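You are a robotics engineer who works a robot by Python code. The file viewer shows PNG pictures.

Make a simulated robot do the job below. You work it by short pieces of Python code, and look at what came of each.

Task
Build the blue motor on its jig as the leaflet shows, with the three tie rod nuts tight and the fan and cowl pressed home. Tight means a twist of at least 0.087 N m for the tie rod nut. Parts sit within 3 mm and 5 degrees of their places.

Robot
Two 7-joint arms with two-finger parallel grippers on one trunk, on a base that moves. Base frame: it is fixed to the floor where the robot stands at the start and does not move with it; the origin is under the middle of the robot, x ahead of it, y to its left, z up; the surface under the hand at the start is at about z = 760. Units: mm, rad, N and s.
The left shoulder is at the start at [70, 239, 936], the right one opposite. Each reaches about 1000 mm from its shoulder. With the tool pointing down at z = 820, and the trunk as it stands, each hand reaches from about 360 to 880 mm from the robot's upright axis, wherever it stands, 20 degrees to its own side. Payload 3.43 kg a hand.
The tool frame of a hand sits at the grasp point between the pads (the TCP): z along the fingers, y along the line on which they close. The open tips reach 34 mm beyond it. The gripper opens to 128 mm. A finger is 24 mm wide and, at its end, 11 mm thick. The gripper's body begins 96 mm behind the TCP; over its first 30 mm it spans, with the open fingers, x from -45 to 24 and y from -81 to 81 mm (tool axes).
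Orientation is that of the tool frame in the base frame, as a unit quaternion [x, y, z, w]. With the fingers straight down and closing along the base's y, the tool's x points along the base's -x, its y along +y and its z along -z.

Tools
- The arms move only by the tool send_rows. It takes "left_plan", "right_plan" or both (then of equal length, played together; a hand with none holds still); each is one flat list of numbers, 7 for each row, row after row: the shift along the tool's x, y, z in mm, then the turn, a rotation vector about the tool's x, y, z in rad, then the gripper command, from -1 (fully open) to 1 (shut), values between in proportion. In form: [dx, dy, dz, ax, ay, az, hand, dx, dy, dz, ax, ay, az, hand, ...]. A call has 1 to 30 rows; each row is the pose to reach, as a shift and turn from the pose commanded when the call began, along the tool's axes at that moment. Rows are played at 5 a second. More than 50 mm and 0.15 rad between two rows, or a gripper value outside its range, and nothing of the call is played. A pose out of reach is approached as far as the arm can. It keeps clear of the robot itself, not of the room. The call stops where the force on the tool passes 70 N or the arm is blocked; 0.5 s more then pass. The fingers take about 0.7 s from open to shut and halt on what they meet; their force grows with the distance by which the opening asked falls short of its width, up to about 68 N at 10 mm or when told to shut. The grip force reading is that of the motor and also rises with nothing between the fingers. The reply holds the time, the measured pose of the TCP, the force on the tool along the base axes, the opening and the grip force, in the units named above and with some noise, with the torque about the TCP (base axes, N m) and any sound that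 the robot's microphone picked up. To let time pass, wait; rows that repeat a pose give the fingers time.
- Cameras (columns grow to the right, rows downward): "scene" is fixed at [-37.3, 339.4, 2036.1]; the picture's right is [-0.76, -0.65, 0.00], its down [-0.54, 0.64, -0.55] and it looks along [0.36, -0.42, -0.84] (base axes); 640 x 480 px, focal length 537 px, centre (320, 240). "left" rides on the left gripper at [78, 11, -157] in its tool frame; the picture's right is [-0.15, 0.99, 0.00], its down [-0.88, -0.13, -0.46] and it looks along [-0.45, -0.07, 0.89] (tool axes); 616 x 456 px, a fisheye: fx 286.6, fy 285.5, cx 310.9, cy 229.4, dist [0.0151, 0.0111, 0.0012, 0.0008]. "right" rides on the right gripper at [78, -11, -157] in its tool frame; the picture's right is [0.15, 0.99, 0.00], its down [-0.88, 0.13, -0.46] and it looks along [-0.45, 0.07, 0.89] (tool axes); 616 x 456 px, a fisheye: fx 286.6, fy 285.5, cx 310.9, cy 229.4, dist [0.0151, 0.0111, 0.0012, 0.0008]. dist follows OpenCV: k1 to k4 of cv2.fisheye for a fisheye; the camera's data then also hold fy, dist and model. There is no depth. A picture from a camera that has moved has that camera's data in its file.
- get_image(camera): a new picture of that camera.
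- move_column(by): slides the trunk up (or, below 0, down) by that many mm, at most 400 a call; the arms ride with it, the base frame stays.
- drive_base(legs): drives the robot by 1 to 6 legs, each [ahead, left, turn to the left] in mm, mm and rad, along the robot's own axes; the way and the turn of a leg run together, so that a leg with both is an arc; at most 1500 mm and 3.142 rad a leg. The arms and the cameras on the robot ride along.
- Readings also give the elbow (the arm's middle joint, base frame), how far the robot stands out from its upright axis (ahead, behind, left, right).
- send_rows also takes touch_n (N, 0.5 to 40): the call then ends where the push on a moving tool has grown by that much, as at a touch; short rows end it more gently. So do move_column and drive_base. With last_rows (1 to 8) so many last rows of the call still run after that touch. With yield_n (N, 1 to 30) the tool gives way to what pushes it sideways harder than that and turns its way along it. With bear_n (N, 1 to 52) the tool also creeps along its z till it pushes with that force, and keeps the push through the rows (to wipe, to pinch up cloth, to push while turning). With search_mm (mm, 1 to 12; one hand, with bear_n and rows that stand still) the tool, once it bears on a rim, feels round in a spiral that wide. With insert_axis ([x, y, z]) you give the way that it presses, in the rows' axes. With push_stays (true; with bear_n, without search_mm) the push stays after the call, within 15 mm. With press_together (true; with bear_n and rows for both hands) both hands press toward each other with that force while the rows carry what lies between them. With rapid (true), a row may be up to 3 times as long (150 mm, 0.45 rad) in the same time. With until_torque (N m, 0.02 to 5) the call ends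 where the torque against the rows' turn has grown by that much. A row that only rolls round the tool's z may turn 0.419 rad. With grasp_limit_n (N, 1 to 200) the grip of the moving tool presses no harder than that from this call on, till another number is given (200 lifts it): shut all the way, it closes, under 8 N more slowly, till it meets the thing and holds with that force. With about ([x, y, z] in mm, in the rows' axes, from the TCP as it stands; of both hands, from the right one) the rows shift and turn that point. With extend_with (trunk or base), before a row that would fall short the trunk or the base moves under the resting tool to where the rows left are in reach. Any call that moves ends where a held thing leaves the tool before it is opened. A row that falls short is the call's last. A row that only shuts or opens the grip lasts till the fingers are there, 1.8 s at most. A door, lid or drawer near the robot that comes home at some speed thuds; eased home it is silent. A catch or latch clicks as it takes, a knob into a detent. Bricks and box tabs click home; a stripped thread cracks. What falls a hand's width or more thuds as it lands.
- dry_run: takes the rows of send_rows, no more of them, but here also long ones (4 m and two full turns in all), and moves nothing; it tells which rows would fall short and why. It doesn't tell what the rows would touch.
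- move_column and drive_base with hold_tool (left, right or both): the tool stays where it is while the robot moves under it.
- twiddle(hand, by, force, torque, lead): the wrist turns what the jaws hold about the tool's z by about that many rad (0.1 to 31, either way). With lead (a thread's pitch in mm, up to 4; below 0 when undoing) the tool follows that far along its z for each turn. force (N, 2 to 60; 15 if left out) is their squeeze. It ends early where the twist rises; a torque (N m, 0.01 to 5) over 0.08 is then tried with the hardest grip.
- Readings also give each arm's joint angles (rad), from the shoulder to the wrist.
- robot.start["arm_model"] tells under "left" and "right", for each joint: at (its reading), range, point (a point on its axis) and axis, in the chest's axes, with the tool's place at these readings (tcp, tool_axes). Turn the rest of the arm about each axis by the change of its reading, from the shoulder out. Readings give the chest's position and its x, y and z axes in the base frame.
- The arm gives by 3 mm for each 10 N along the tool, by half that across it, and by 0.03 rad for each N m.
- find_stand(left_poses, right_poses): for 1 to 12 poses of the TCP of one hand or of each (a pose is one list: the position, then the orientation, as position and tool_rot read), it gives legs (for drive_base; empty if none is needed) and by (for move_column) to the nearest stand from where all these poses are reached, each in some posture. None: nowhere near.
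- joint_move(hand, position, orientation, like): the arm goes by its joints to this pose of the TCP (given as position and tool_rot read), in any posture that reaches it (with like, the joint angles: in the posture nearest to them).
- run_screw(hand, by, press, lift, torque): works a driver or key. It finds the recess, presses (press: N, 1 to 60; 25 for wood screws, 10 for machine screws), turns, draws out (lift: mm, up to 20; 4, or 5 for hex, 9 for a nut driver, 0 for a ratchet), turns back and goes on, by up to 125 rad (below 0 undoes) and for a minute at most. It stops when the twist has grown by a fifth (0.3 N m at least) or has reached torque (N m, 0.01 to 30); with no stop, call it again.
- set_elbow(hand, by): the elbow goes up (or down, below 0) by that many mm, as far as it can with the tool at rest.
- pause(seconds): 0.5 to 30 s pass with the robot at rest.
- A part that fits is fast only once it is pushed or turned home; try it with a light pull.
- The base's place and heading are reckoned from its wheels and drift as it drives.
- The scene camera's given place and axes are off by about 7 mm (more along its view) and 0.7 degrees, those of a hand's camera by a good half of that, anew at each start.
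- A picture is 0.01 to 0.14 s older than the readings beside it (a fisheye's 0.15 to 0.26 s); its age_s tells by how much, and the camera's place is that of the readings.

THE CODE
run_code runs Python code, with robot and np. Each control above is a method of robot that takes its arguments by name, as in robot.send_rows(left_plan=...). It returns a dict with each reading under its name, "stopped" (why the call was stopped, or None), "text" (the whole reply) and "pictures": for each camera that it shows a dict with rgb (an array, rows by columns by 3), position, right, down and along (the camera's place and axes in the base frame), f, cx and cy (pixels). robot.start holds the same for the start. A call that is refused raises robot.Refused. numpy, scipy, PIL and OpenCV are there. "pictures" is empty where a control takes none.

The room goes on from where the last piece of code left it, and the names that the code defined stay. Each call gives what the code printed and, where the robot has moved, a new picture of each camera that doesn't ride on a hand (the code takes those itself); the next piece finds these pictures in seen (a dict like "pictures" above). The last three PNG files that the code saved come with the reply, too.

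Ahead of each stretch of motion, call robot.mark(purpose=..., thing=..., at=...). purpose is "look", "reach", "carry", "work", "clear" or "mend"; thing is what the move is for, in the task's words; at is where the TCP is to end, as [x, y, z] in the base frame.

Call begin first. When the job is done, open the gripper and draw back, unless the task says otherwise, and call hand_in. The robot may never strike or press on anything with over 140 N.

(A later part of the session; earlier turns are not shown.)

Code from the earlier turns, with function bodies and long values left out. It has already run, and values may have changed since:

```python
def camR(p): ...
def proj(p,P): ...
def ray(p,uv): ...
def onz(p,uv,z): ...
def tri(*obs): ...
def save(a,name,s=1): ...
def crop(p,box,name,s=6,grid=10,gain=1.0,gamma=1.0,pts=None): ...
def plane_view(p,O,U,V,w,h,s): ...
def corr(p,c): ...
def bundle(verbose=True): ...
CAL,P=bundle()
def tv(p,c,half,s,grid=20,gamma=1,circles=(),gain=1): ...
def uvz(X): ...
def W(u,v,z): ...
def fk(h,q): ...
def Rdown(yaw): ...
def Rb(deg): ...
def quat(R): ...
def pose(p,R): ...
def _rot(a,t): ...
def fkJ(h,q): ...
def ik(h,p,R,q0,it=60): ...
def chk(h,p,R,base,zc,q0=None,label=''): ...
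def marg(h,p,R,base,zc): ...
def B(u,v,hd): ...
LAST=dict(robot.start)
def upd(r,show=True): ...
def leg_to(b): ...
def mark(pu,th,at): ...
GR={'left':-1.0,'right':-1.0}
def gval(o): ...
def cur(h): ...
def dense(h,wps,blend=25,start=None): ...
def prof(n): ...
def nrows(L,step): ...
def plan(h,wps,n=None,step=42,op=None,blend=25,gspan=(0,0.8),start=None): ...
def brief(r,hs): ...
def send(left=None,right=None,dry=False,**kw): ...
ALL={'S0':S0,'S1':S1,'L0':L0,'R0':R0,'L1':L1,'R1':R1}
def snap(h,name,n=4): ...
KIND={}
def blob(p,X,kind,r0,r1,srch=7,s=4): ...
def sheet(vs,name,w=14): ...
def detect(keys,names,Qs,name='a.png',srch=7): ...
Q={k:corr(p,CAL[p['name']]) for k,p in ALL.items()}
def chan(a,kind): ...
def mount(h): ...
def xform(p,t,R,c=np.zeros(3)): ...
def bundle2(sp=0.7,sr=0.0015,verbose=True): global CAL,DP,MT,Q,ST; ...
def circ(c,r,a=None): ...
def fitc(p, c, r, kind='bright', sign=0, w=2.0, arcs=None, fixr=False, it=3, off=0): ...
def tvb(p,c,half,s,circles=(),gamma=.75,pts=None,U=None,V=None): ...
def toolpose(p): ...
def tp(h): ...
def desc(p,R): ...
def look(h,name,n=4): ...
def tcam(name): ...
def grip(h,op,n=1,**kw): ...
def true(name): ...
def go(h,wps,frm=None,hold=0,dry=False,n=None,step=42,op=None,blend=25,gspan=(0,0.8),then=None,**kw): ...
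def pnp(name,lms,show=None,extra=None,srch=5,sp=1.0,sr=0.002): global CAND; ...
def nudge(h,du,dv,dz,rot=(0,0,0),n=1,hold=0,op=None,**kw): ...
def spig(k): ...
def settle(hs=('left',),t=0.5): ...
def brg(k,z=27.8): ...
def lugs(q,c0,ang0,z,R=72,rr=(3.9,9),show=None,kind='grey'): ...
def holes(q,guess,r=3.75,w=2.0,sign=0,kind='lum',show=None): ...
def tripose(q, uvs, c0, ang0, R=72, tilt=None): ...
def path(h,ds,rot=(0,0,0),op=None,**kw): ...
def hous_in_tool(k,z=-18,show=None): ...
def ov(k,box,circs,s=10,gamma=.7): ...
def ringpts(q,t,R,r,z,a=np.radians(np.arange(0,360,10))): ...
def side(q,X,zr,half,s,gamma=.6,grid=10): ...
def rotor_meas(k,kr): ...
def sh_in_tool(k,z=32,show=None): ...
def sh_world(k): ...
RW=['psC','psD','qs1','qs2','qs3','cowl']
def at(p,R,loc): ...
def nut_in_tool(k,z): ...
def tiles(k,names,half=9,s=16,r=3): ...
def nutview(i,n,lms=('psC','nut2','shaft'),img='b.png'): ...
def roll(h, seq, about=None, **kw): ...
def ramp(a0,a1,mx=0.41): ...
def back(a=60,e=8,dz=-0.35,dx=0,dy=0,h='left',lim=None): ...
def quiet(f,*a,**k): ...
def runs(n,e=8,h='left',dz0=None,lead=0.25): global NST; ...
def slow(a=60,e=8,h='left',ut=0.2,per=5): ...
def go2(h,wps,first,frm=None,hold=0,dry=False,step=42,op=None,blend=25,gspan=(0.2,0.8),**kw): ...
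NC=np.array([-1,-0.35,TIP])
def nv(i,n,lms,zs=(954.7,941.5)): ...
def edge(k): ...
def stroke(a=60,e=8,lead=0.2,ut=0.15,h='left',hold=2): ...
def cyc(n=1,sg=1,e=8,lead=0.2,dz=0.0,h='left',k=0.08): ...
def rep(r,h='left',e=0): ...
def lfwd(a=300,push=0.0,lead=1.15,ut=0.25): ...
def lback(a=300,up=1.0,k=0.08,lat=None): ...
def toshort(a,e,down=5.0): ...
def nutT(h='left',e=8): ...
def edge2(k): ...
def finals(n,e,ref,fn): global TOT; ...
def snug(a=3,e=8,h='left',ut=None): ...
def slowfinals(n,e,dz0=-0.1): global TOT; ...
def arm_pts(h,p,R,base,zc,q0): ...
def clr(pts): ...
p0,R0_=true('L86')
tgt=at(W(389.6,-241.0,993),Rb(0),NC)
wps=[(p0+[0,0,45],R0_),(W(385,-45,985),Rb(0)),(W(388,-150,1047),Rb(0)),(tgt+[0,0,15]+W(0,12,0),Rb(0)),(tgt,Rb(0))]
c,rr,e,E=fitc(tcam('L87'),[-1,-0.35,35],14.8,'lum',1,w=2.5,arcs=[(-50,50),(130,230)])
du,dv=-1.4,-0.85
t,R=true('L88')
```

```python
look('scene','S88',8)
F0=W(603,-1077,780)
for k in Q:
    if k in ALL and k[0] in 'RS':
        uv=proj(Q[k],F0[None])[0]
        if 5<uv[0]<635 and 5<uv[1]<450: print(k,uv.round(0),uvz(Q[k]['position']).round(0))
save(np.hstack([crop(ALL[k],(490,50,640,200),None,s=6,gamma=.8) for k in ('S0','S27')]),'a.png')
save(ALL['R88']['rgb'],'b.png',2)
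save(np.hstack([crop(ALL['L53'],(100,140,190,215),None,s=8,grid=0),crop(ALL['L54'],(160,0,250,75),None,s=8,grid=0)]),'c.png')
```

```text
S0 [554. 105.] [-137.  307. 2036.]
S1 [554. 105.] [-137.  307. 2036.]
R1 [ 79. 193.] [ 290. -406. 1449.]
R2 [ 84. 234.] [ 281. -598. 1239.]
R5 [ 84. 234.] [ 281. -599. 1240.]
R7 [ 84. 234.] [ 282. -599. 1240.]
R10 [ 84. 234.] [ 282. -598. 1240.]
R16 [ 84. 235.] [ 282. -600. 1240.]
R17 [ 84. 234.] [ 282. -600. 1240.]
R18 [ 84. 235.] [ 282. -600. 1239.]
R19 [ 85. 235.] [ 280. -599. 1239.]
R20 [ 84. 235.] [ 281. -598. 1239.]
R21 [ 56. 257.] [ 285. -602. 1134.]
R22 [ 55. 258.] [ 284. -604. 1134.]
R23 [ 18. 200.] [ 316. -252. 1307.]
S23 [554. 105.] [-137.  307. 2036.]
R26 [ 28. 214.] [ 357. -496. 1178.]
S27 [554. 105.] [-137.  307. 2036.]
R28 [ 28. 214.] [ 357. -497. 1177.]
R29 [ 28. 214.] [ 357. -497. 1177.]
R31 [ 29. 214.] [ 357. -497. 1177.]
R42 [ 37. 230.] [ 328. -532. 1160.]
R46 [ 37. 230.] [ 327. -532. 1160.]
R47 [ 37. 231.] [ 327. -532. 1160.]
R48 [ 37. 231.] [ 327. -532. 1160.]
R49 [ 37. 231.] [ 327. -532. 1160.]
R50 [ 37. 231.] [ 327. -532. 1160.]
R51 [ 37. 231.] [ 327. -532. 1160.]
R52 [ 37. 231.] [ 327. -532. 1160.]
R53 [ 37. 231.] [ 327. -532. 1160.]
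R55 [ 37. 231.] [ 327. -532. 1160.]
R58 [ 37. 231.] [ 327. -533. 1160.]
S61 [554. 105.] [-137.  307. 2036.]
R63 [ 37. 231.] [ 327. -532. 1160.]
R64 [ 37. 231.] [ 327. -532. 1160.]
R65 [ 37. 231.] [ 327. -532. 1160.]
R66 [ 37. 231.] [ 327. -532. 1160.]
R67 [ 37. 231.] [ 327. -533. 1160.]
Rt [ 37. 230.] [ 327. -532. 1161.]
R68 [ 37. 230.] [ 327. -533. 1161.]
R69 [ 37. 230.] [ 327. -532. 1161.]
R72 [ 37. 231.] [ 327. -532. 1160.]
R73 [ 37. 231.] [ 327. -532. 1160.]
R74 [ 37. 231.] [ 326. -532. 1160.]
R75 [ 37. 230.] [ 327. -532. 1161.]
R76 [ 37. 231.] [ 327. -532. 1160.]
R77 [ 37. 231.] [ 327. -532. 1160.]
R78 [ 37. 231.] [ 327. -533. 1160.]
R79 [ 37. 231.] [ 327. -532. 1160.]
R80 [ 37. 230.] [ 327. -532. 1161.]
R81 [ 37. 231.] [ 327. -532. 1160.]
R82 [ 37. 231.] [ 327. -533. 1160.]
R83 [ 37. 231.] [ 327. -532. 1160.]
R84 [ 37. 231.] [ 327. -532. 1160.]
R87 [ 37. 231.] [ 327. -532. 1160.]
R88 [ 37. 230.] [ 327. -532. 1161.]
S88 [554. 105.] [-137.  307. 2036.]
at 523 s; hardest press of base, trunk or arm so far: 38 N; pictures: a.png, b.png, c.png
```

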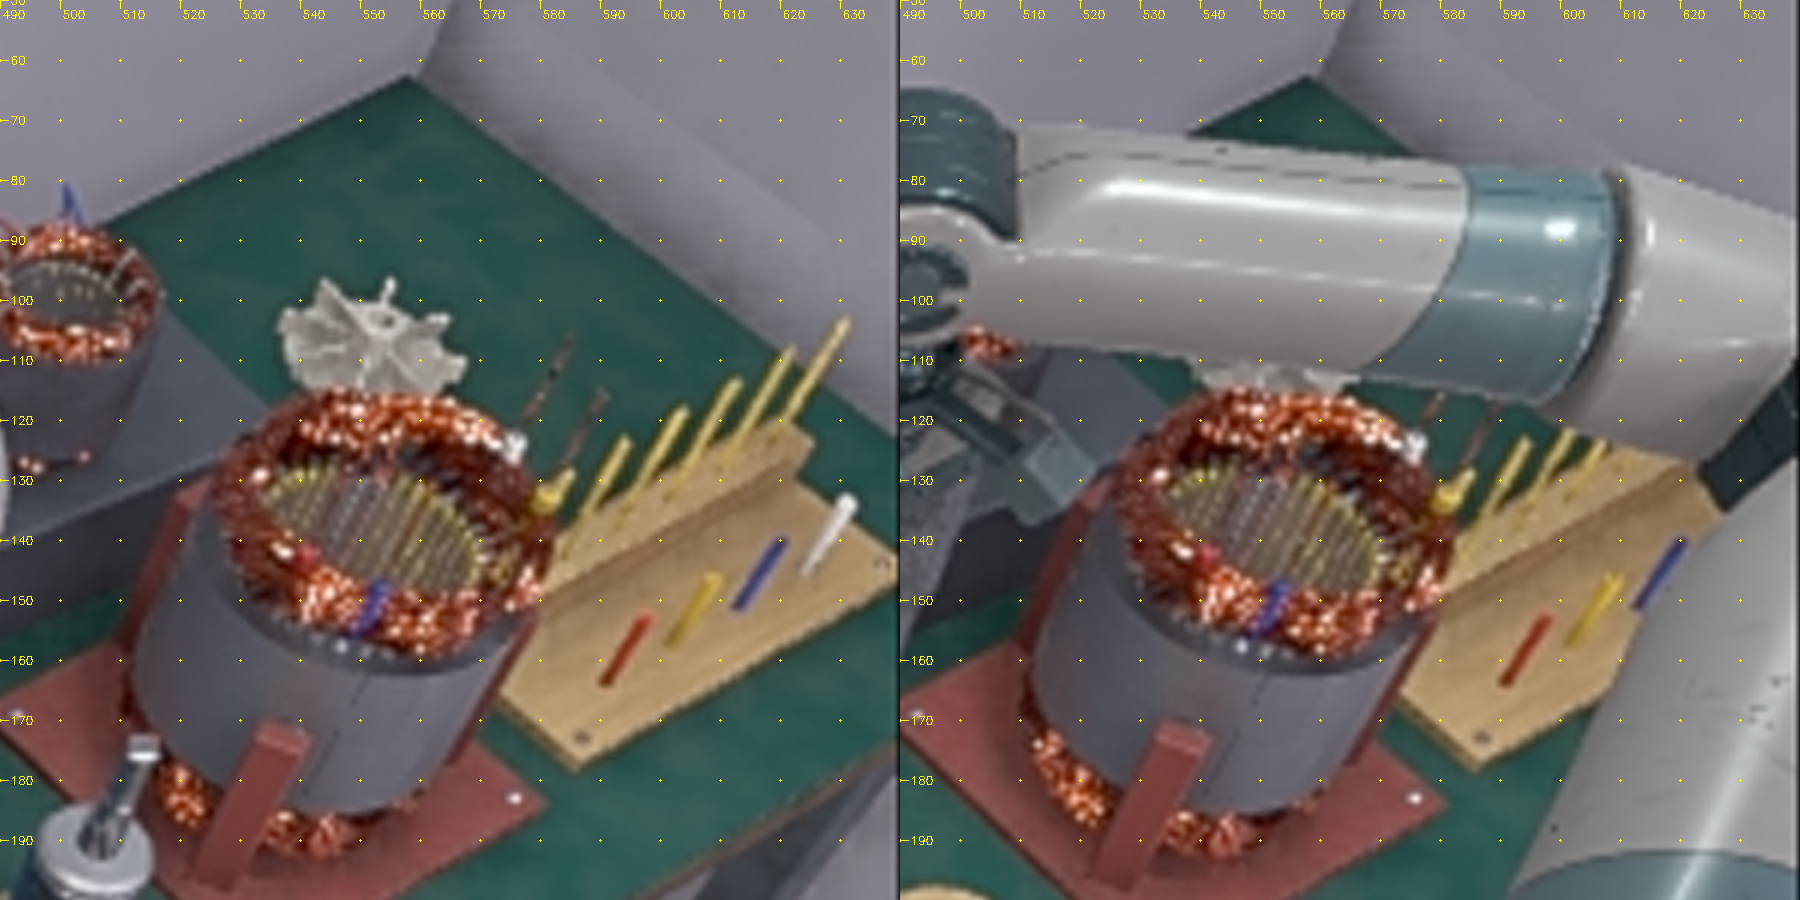

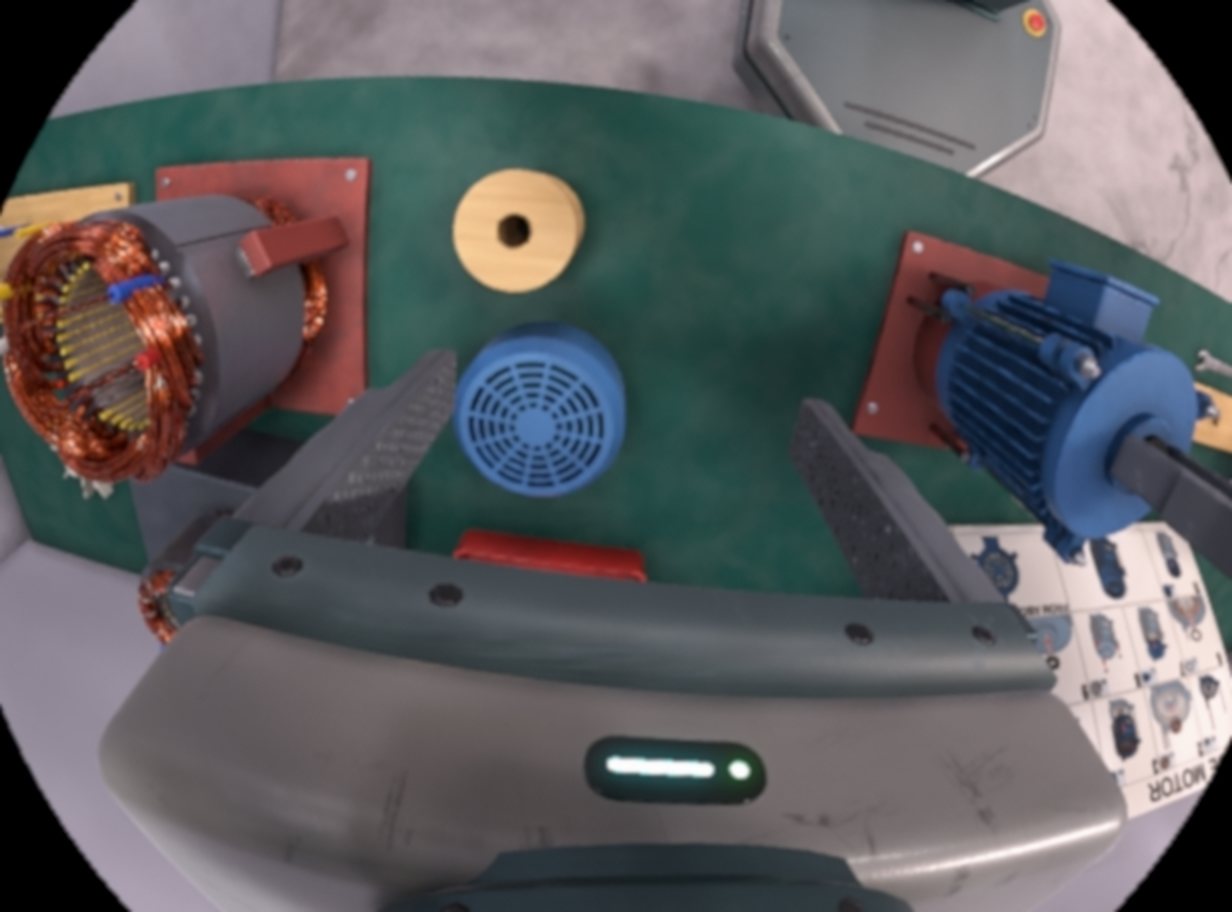

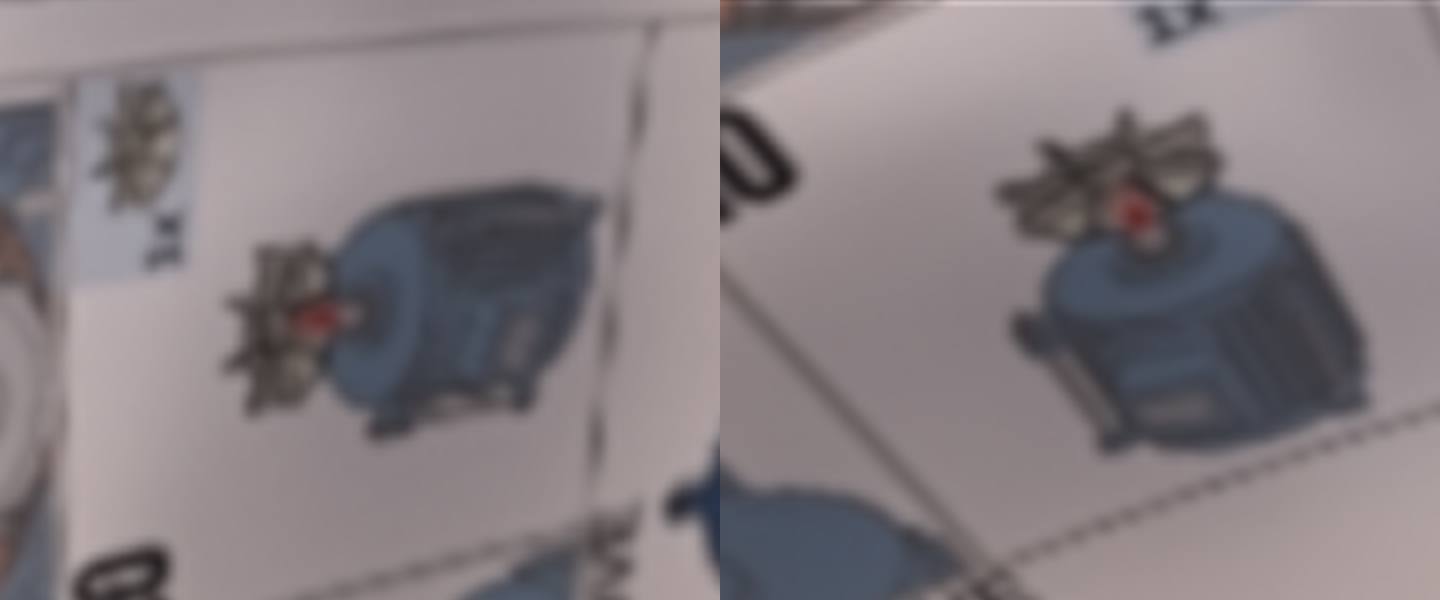

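```python
print('corner',uvz(onz(Q['S0'],(558,62.5),757)),'side edge',uvz(onz(Q['S0'],(639,123),757)))
X,e=tri((Q['S0'],(553.5,147.5)),(Q['R87'],(56,147))); print('blue lead',uvz(X),e)
save(np.hstack([crop(ALL['R1'],(20,100,240,300),None,s=4.2,gamma=.8,grid=20),crop(ALL['R2'],(20,100,240,300),None,s=4.2,gamma=.8,grid=20)]),'a.png')
print(LAST['stands out'])
q0=np.array(LAST['right_joint angles'])
for bu,bv,hd in [(-40,-380,0),(-63,-380,0),(-63,-450,0),(-40,-450,0),(-63,-330,-15),(-63,-400,-10)]:
    b=B(bu,bv,hd); print('stand',bu,bv,hd)
    q=q0.copy()
    for lab,p,yaw in [('mid',W(480,-900,1090),0),('hover',W(603,-1077,950),0),('fan',W(603,-1077,797),0),('mid',W(500,-800,1080),0),('mid2',W(450,-500,1080),0),('motor',W(389,-241,1000),0),('cowl',W(487,-568,820),0)]:
        q,e,mg,pts=arm_pts('right',p,Rb(yaw),b,1166,q)
        if 'mid' not in lab: print('  ',lab,'err %.1f'%e,'margin %.2f j%d'%(mg.min(),mg.argmin()+1),q.round(2),'elb',pts[3].round(0),'wr',pts[5].round(0))
```

```text
corner [  766.4 -1274.3   757. ] side edge [  404.3 -1277.7   757. ]
blue lead [ 375.6 -751.1  965.6] [array([ 0., -0.]), array([ 0.1, -0.1])]
[558.0, 299.0, 300.0, 726.0]
stand -40 -380 0
   hover err 0.0 margin 0.37 j3 [ 1.85  0.97 -2.19  0.77  1.96 -1.42 -0.28] elb [ 289. -956. 1223.] wr [  603. -1077.  1186.]
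   fan err 0.0 margin 0.42 j3 [ 1.53  0.91 -2.15  0.65  2.06 -1.2  -0.35] elb [ 313. -941. 1140.] wr [  603. -1077.  1033.]
   motor err 0.0 margin 0.32 j2 [ 2.08 -0.08 -1.89  1.82  2.02 -1.13  1.72] elb [ 406. -553. 1366.] wr [ 389. -241. 1236.]
   cowl err 0.0 margin 0.35 j3 [ 1.8   0.61 -2.22  2.01  1.53 -1.03  1.35] elb [ 392. -841. 1231.] wr [ 487. -568. 1056.]
stand -63 -380 0
   hover err 0.0 margin 0.44 j3 [ 1.77  0.88 -2.13  0.58  1.98 -1.46 -0.36] elb [ 299. -931. 1209.] wr [  603. -1077.  1186.]
   fan err 0.0 margin 0.34 j4 [ 1.44  0.79 -2.06  0.38  2.09 -1.28 -0.47] elb [ 324. -904. 1112.] wr [  603. -1077.  1033.]
   motor err 0.0 margin 0.33 j2 [ 2.06 -0.07 -1.9   1.77  2.02 -1.16  1.66] elb [ 388. -557. 1357.] wr [ 389. -241. 1236.]
   cowl err 0.0 margin 0.35 j3 [ 1.79  0.59 -2.22  1.93  1.58 -1.02  1.28] elb [ 373. -834. 1232.] wr [ 487. -568. 1056.]
stand -63 -450 0
   hover err 0.0 margin 0.50 j3 [ 1.83  0.96 -2.07  0.95  1.86 -1.44 -0.07] elb [  271. -1023.  1222.] wr [  603. -1077.  1186.]
   fan err 0.0 margin 0.51 j3 [ 1.55  0.91 -2.06  0.86  1.91 -1.19 -0.12] elb [  292. -1009.  1147.] wr [  603. -1077.  1033.]
   motor err 0.0 margin 0.21 j2 [ 1.89 -0.19 -1.72  1.57  1.9  -1.36  1.7 ] elb [ 401. -574. 1295.] wr [ 389. -241. 1236.]
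   cowl err 0.0 margin 0.51 j3 [ 1.69  0.48 -2.05  1.89  1.54 -1.13  1.39] elb [ 399. -861. 1200.] wr [ 487. -568. 1056.]
stand -40 -450 0
   hover err 0.0 margin 0.45 j3 [ 1.89  1.02 -2.11  1.07  1.85 -1.42 -0.02] elb [  270. -1040.  1229.] wr [  603. -1077.  1186.]
   fan err 0.0 margin 0.45 j3 [ 1.6   0.98 -2.12  0.99  1.89 -1.15 -0.06] elb [  294. -1028.  1160.] wr [  603. -1077.  1033.]
   motor err 0.0 margin 0.20 j2 [ 1.92 -0.2  -1.73  1.63  1.91 -1.34  1.76] elb [ 420. -571. 1304.] wr [ 389. -241. 1236.]
   cowl err 0.0 margin 0.48 j3 [ 1.71  0.48 -2.09  1.96  1.52 -1.11  1.46] elb [ 421. -863. 1208.] wr [ 487. -568. 1056.]
stand -63 -330 -15
   hover err 51.8 margin 0.09 j4 [ 1.6   0.44 -1.93  0.13  1.96 -1.5  -0.59] elb [ 256. -872. 1190.] wr [  550. -1038.  1178.]
   fan err 63.4 margin 0.09 j4 [ 1.39  0.44 -1.97  0.13  2.08 -1.29 -0.6 ] elb [ 254. -870. 1111.] wr [  538. -1034.  1028.]
   motor err 332.3 margin 0.00 j7 [ 1.56 -0.2  -1.38  1.68  1.59 -1.76 -3.  ] elb [ 373. -574. 1171.] wr [ 390. -242. 1236.]
   cowl err 448.8 margin 0.00 j7 [ 1.62  0.41 -1.95  1.72  1.56 -1.21 -3.  ] elb [ 297. -823. 1174.] wr [ 485. -568. 1056.]
stand -63 -400 -10
   hover err 1.3 margin 0.14 j4 [ 1.62  0.49 -1.89  0.17  1.87 -1.56 -0.5 ] elb [ 321. -887. 1178.] wr [  601. -1076.  1186.]
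   fan err 14.3 margin 0.00 j4 [ 1.38  0.43 -1.89  0.03  1.97 -1.38 -0.58] elb [ 300. -908. 1103.] wr [  589. -1069.  1032.]
   motor err 322.4 margin 0.00 j7 [ 1.58 -0.27 -1.39  1.57  1.58 -1.74 -3.  ] elb [ 388. -575. 1177.] wr [ 388. -242. 1236.]
   cowl err 414.4 margin 0.00 j7 [ 1.64  0.38 -1.99  1.78  1.56 -1.17 -3.  ] elb [ 344. -847. 1185.] wr [ 485. -568. 1056.]
at 523 s; hardest press of base, trunk or arm so far: 38 N; pictures: a.png
```

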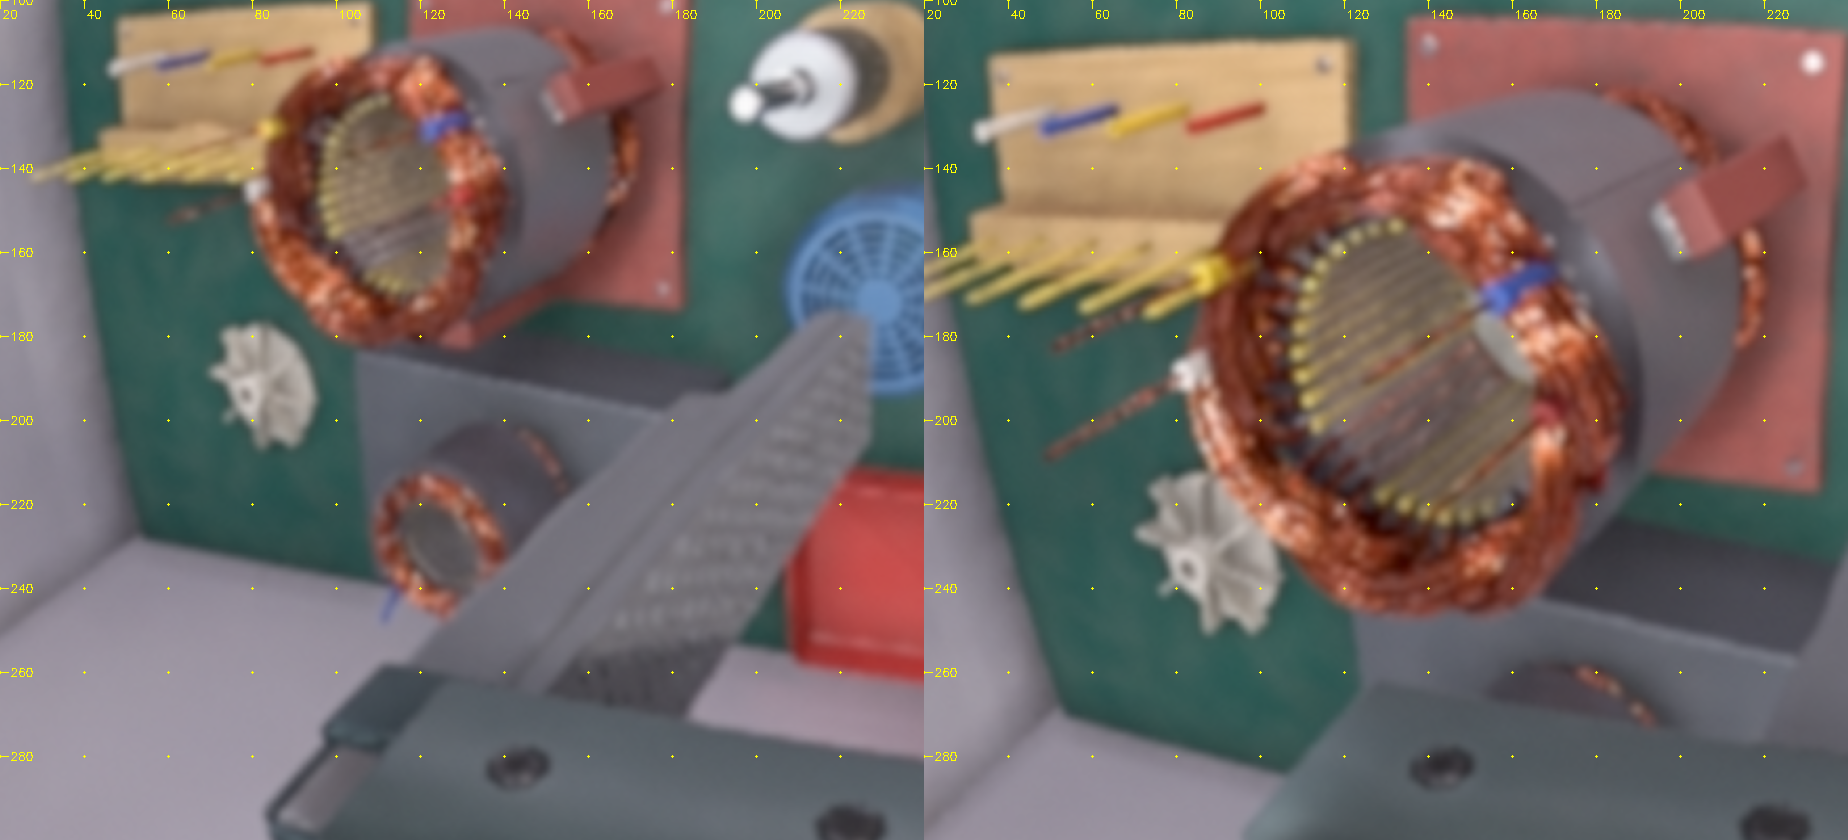

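```python
for a,b in (((585,106),(49,209)),((591,115.5),(50,183))):
    X,e=tri((Q['S0'],a),(Q['R2'],b)); print('lead tip',uvz(X),e)
X,e=tri((Q['S0'],(554.3,103.5)),(Q['R2'],(82.8,235.5)),(Q['R1'],(78.7,194))); print('hub',uvz(X),e); P['fan']=X
p0,R0_=true('L88')
wl=[(p0+[0,0,55],R0_),(W(360,0,1080),Rb(0)),(W(325,370,1080),Rb(0))]
wr_=[(W(430,-545,1095),Rb(0)),(W(603,-720,1110),Rb(0))]
GR['left']=gval(42)
n=nrows(dense('left',wl,18,true('L88'))[-1],46)
Lr=plan('left',wl,n=n,op=60,blend=18,gspan=(0.4,0.9),start=true('L88')); Rr=plan('right',wr_,n=n,op=122,blend=25,start=tp('right'))
Lr=np.vstack([np.r_[np.zeros(6),gval(42)],Lr]); Rr=np.vstack([np.r_[np.zeros(6),-1],Rr]); print(len(Lr))
GR['left']=1.0
send(Lr,Rr,dry=True)
```

```text
lead tip [ 427.4 -912.7  991.9] [array([0.4, 0.2]), array([0.4, 0.8])]
lead tip [ 372.3 -849.6 1033.4] [array([-0.1,  0.2]), array([-0.3,  0.3])]
hub [  604.  -1077.1   783.6] [array([-0.1,  0.1]), array([0.1, 0. ]), array([-0.2, -0. ])]
18
every row is in reach
at 523 s; hardest press of base, trunk or arm so far: 38 N; pictures: scene
```

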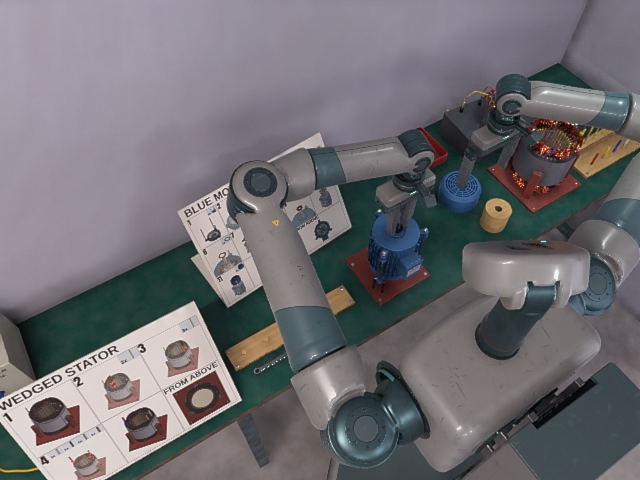

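```python
mark('clear','seal ring',W(325,370,1080))
r=send(Lr,Rr)
look('right','R89',4); look('left','L89',4)
print(LAST['stands out'])
if not r['stopped']:
    mark('reach','fan',W(604,-1077,800))
    leg=leg_to(B(-63,-450,0)); leg[2]=0.0; print(leg)
    r=upd(robot.drive_base(legs=[leg]),False); brief(r,['left','right']); print(LAST['robot x, y, heading'])
    look('right','R90',6); look('left','L90',6)
    save(ALL['R90']['rgb'],'a.png',2); save(ALL['L90']['rgb'],'b.png',2)
```

```text
t 528.8 stopped: None
  left uvz [ 323.9  367.1 1079.9] yaw -0.18 tilt(u,v mrad) [ 3.2 -7.6] F [ 0.7 -0.7  0.5] T [ 0.    0.02 -0.01] open 60.3 grip 0.0 q [ 1.95  1.47 -1.51  2.21  1.88 -1.89  0.79] elb [  75.  574. 1200.]
  right uvz [ 603.  -722.  1109.8] yaw -0.07 tilt(u,v mrad) [1.7 2.3] F [ 0.3 -0.1  0. ] T [-0.01  0.04 -0.01] open 122.0 grip 0.1 q [ 2.    0.9  -1.9   0.79  1.75 -1.76 -0.13] elb [ 277. -647. 1280.]
   left joints allow a turn about the tool's z of : [3.665, -2.094]
   right joints allow a turn about the tool's z of : [3.142, -2.793]
   hardest press of base, trunk or arm so far : 38 N
R89 tool by cam [ 603.2 -720.7 1109.5] yaw -0.01 tilt [1.6 2.1]
L89 tool by cam [ 325.1  368.8 1078.7] yaw -0.07 tilt [ 4.4 -5.9]
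[710.0, 299.0, 736.0, 711.0]
[-0.4165843024672825, -357.0906729928825, 0.0]
t 531.5 stopped: None
  left uvz [ 326.5   16.1 1080.7] yaw 0.06 tilt(u,v mrad) [ 0.6 -3.9] F [ 0.   0.5 -0.2] T [-0.02  0.    0.  ] open 60.3 grip 0.0 q [ 1.95  1.46 -1.51  2.21  1.88 -1.89  0.79] elb [  77.  221. 1200.]
  right uvz [  609.3 -1073.9  1108.9] yaw 0.29 tilt(u,v mrad) [-0.6  3.9] F [ 0.5 -1.1 -0.1] T [-0.02 -0.04 -0.04] open 122.0 grip 0.0 q [ 2.    0.9  -1.9   0.79  1.75 -1.76 -0.13] elb [ 283. -998. 1280.]
   hardest press of base, trunk or arm so far : 38 N
[-193.9, -404.3, -0.311]
R90 tool by cam [  608.8 -1075.   1107.7] yaw 0.15 tilt [0.5 0.5]
L90 tool by cam [ 326.6   16.2 1081.3] yaw 0.15 tilt [ 3.3 -4.7]
at 532 s; hardest press of base, trunk or arm so far: 38 N; pictures: scene, a.png, b.png
```

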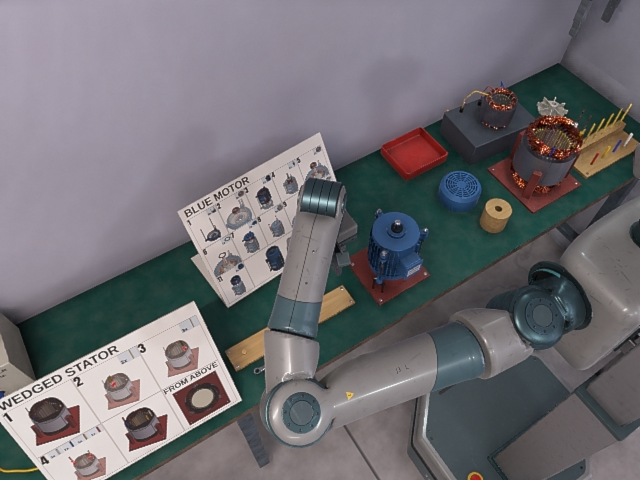

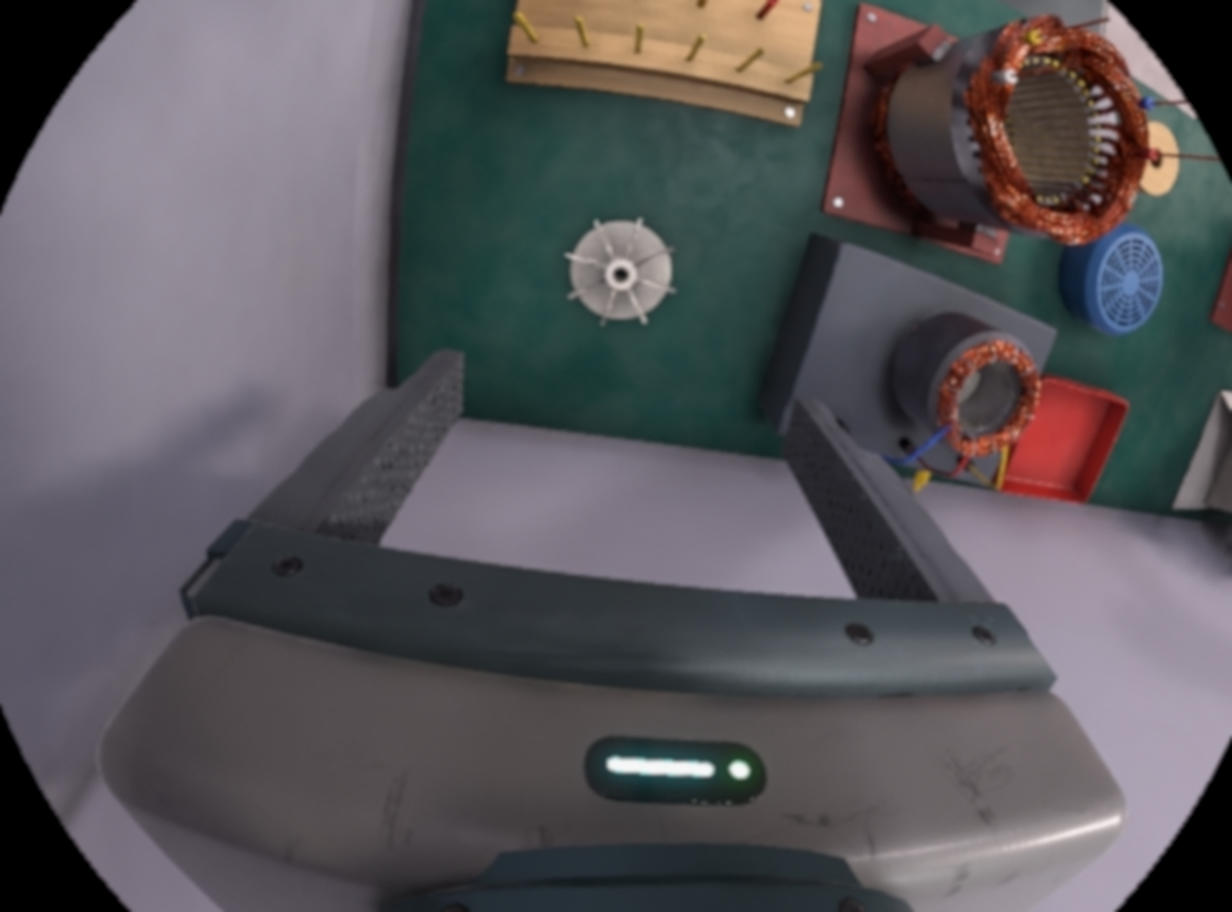

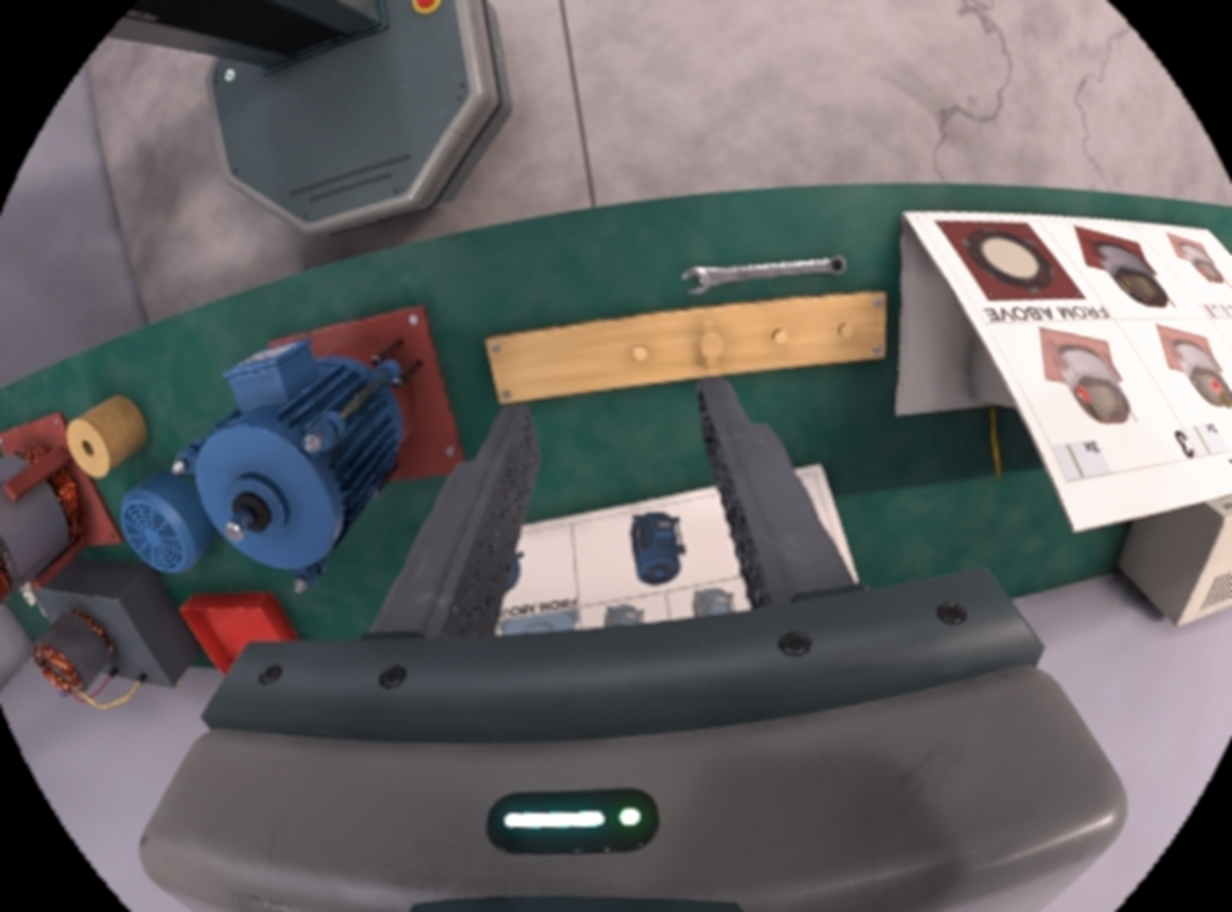

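```python
pnp('L90',['psA','psB','bs1','bs2','bs3','bs4','peg','wr','cowl','qs1','shaft'],show='a.png',srch=8,sp=6,sr=0.005)
pnp('R90',['qs2','qs3','cowl'],show='b.png',srch=9,sp=6,sr=0.004)
print('stand',uvz(np.r_[LAST['robot x, y, heading'][:2],0]))
hub=blob(Q['R90'],P['fan'],'dark',0,6.5,srch=9); print(hub[0],uvz(hub[1]))
X,e=tri((Q['S0'],(554.3,103.5)),(Q['R2'],(82.8,235.5)),(Q['R1'],(78.7,194)),(Q['R90'],hub[0])); print('hub',uvz(X),e)
save(np.hstack([tvb(Q['R90'],hub[1],60,7,(7,45,48),gamma=1),tvb(Q['R89'],hub[1],60,7,(7,45,48),gamma=1)]),'c.png')
print(ST, CAL)
```

```text
L90 true [ 325.4   16.1 1080.1] yaw 0.09 tilt [ 0.  -4.5] {'psA': [0.2, -0.2], 'psB': [0.3, -0.3], 'bs1': [0.0, -0.3], 'bs2': [0.1, 0.1], 'bs3': [-0.2, -0.0], 'bs4': [-0.1, 0.2], 'peg': [0.3, -0.2], 'wr': [-0.3, 0.1], 'cowl': [-0.1, -0.0], 'qs1': [0.2, 0.2], 'shaft': [-1.2, 0.4]}
R90 true [  604.7 -1071.6  1107. ] yaw -0.03 tilt [-2.7  0.6] {'qs2': [-0.2, -0.2], 'qs3': [0.2, -0.0], 'cowl': [0.1, 0.2]}
stand [ -58.5 -444.6    0. ]
[310.011 136.933] [  601.6 -1075.8   783.6]
hub [  602.5 -1075.3   785.4] [array([0. , 0.1]), array([ 0.1, -0.1]), array([-0.2, -0.2]), array([0.2, 0.7])]
[ 0.331 -0.72  -0.001 -0.    -0.    -0.   ] {'scene': array([ 1.333, -4.605,  3.743, -0.002,  0.005,  0.007]), 'left': array([ 1.335, -4.04 , -0.669, -0.003,  0.001, -0.005]), 'right': array([-2.187,  5.206,  0.184,  0.002, -0.003,  0.005])}
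at 532 s; hardest press of base, trunk or arm so far: 38 N; pictures: a.png, b.png, c.png
```

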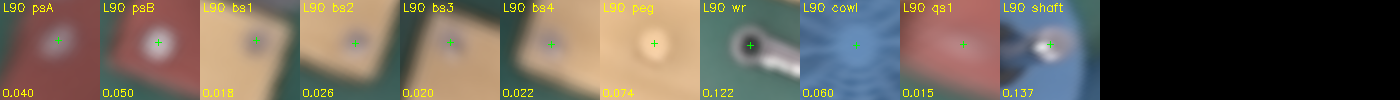

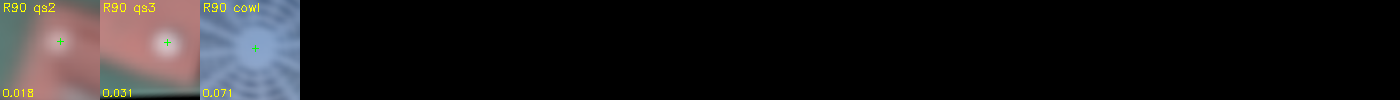

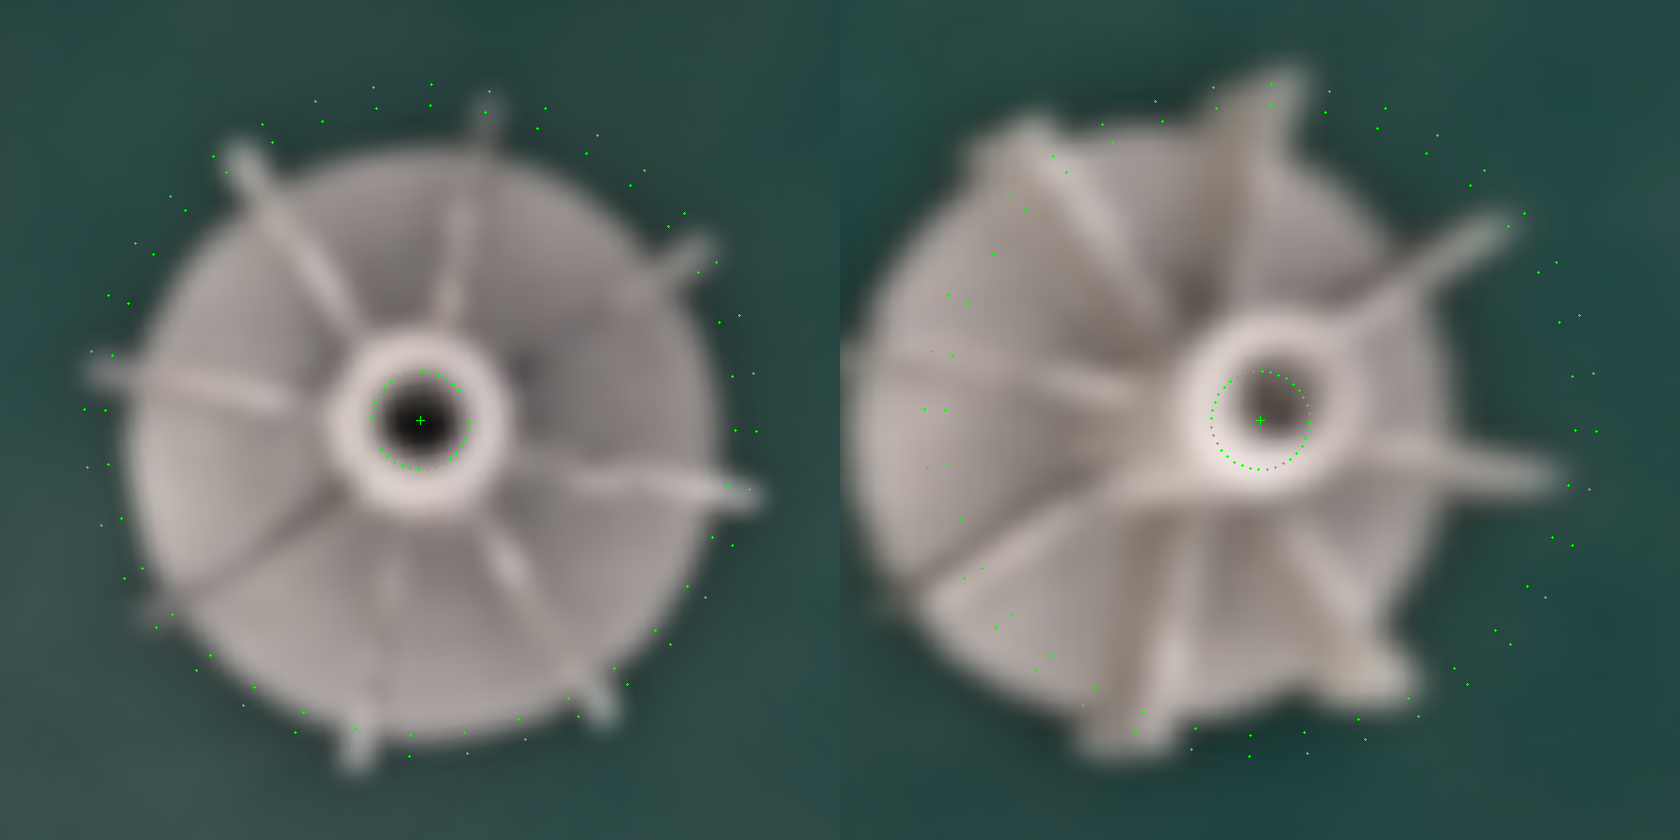

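```python
P['fan']=W(601.6,-1075.8,784.5); KIND['fan']=('dark',0,6.5)
for n,uv in (('qs4',(419,101)),('ws1',(395,56))):
    Y=onz(Q['R90'],uv,767)[0]; P[n]=blob(Q['R90'],Y,'grey',0,3.8)[1]; KIND[n]=('grey',0,3.8); print(n,uvz(P[n]))
tgt=W(601.6,-1075.8,838)
r=go('right',[(tgt,Rb(-10.5))],frm='R90',hold=2,step=42,op=118)
look('right','R91',6); pnp('R91',['qs4','ws1','fan','qs3'],show='a.png',srch=9,sp=5,sr=0.004)
save(ALL['R91']['rgb'],'b.png',2)
save(np.hstack([tvb(Q['R91'],P['fan'],65,6.5,(7,13,50),gamma=1),tvb(Q['R91'],np.r_[P['fan'][:2],759],65,6.5,(45,50),gamma=1)]),'c.png')
```

```text
qs4 [ 505.3 -899.3  767. ]
ws1 [ 436.3 -956.4  767. ]
t 533.8 stopped: None
  right uvz [  606.2 -1077.1   839.5] yaw -9.90 tilt(u,v mrad) [2.  0.1] F [ 0.3  0.2 -0.5] T [-0.    0.01  0.01] open 118.9 grip 0.0 q [ 1.59  0.98 -1.93  0.92  1.79 -1.3   0.09] elb [  281. -1017.  1161.]
   left_mean force : [-0.01, 0.03, 0.24]
   right_mean force : [-0.05, 0.1, -0.65]
   right joints allow a turn about the tool's z of : [2.967, -2.967]
   hardest press of base, trunk or arm so far : 38 N
R91 tool by cam [  606.4 -1077.9   838.5] yaw -10.07 tilt [ 4.6 -0.7]
R91 true [  601.5 -1078.4   838.2] yaw -10.21 tilt [2.9 0.5] {'qs4': [0.0, 0.1], 'fan': [-0.0, -0.1]}
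at 534 s; hardest press of base, trunk or arm so far: 38 N; pictures: scene, a.png, b.png, c.png
```

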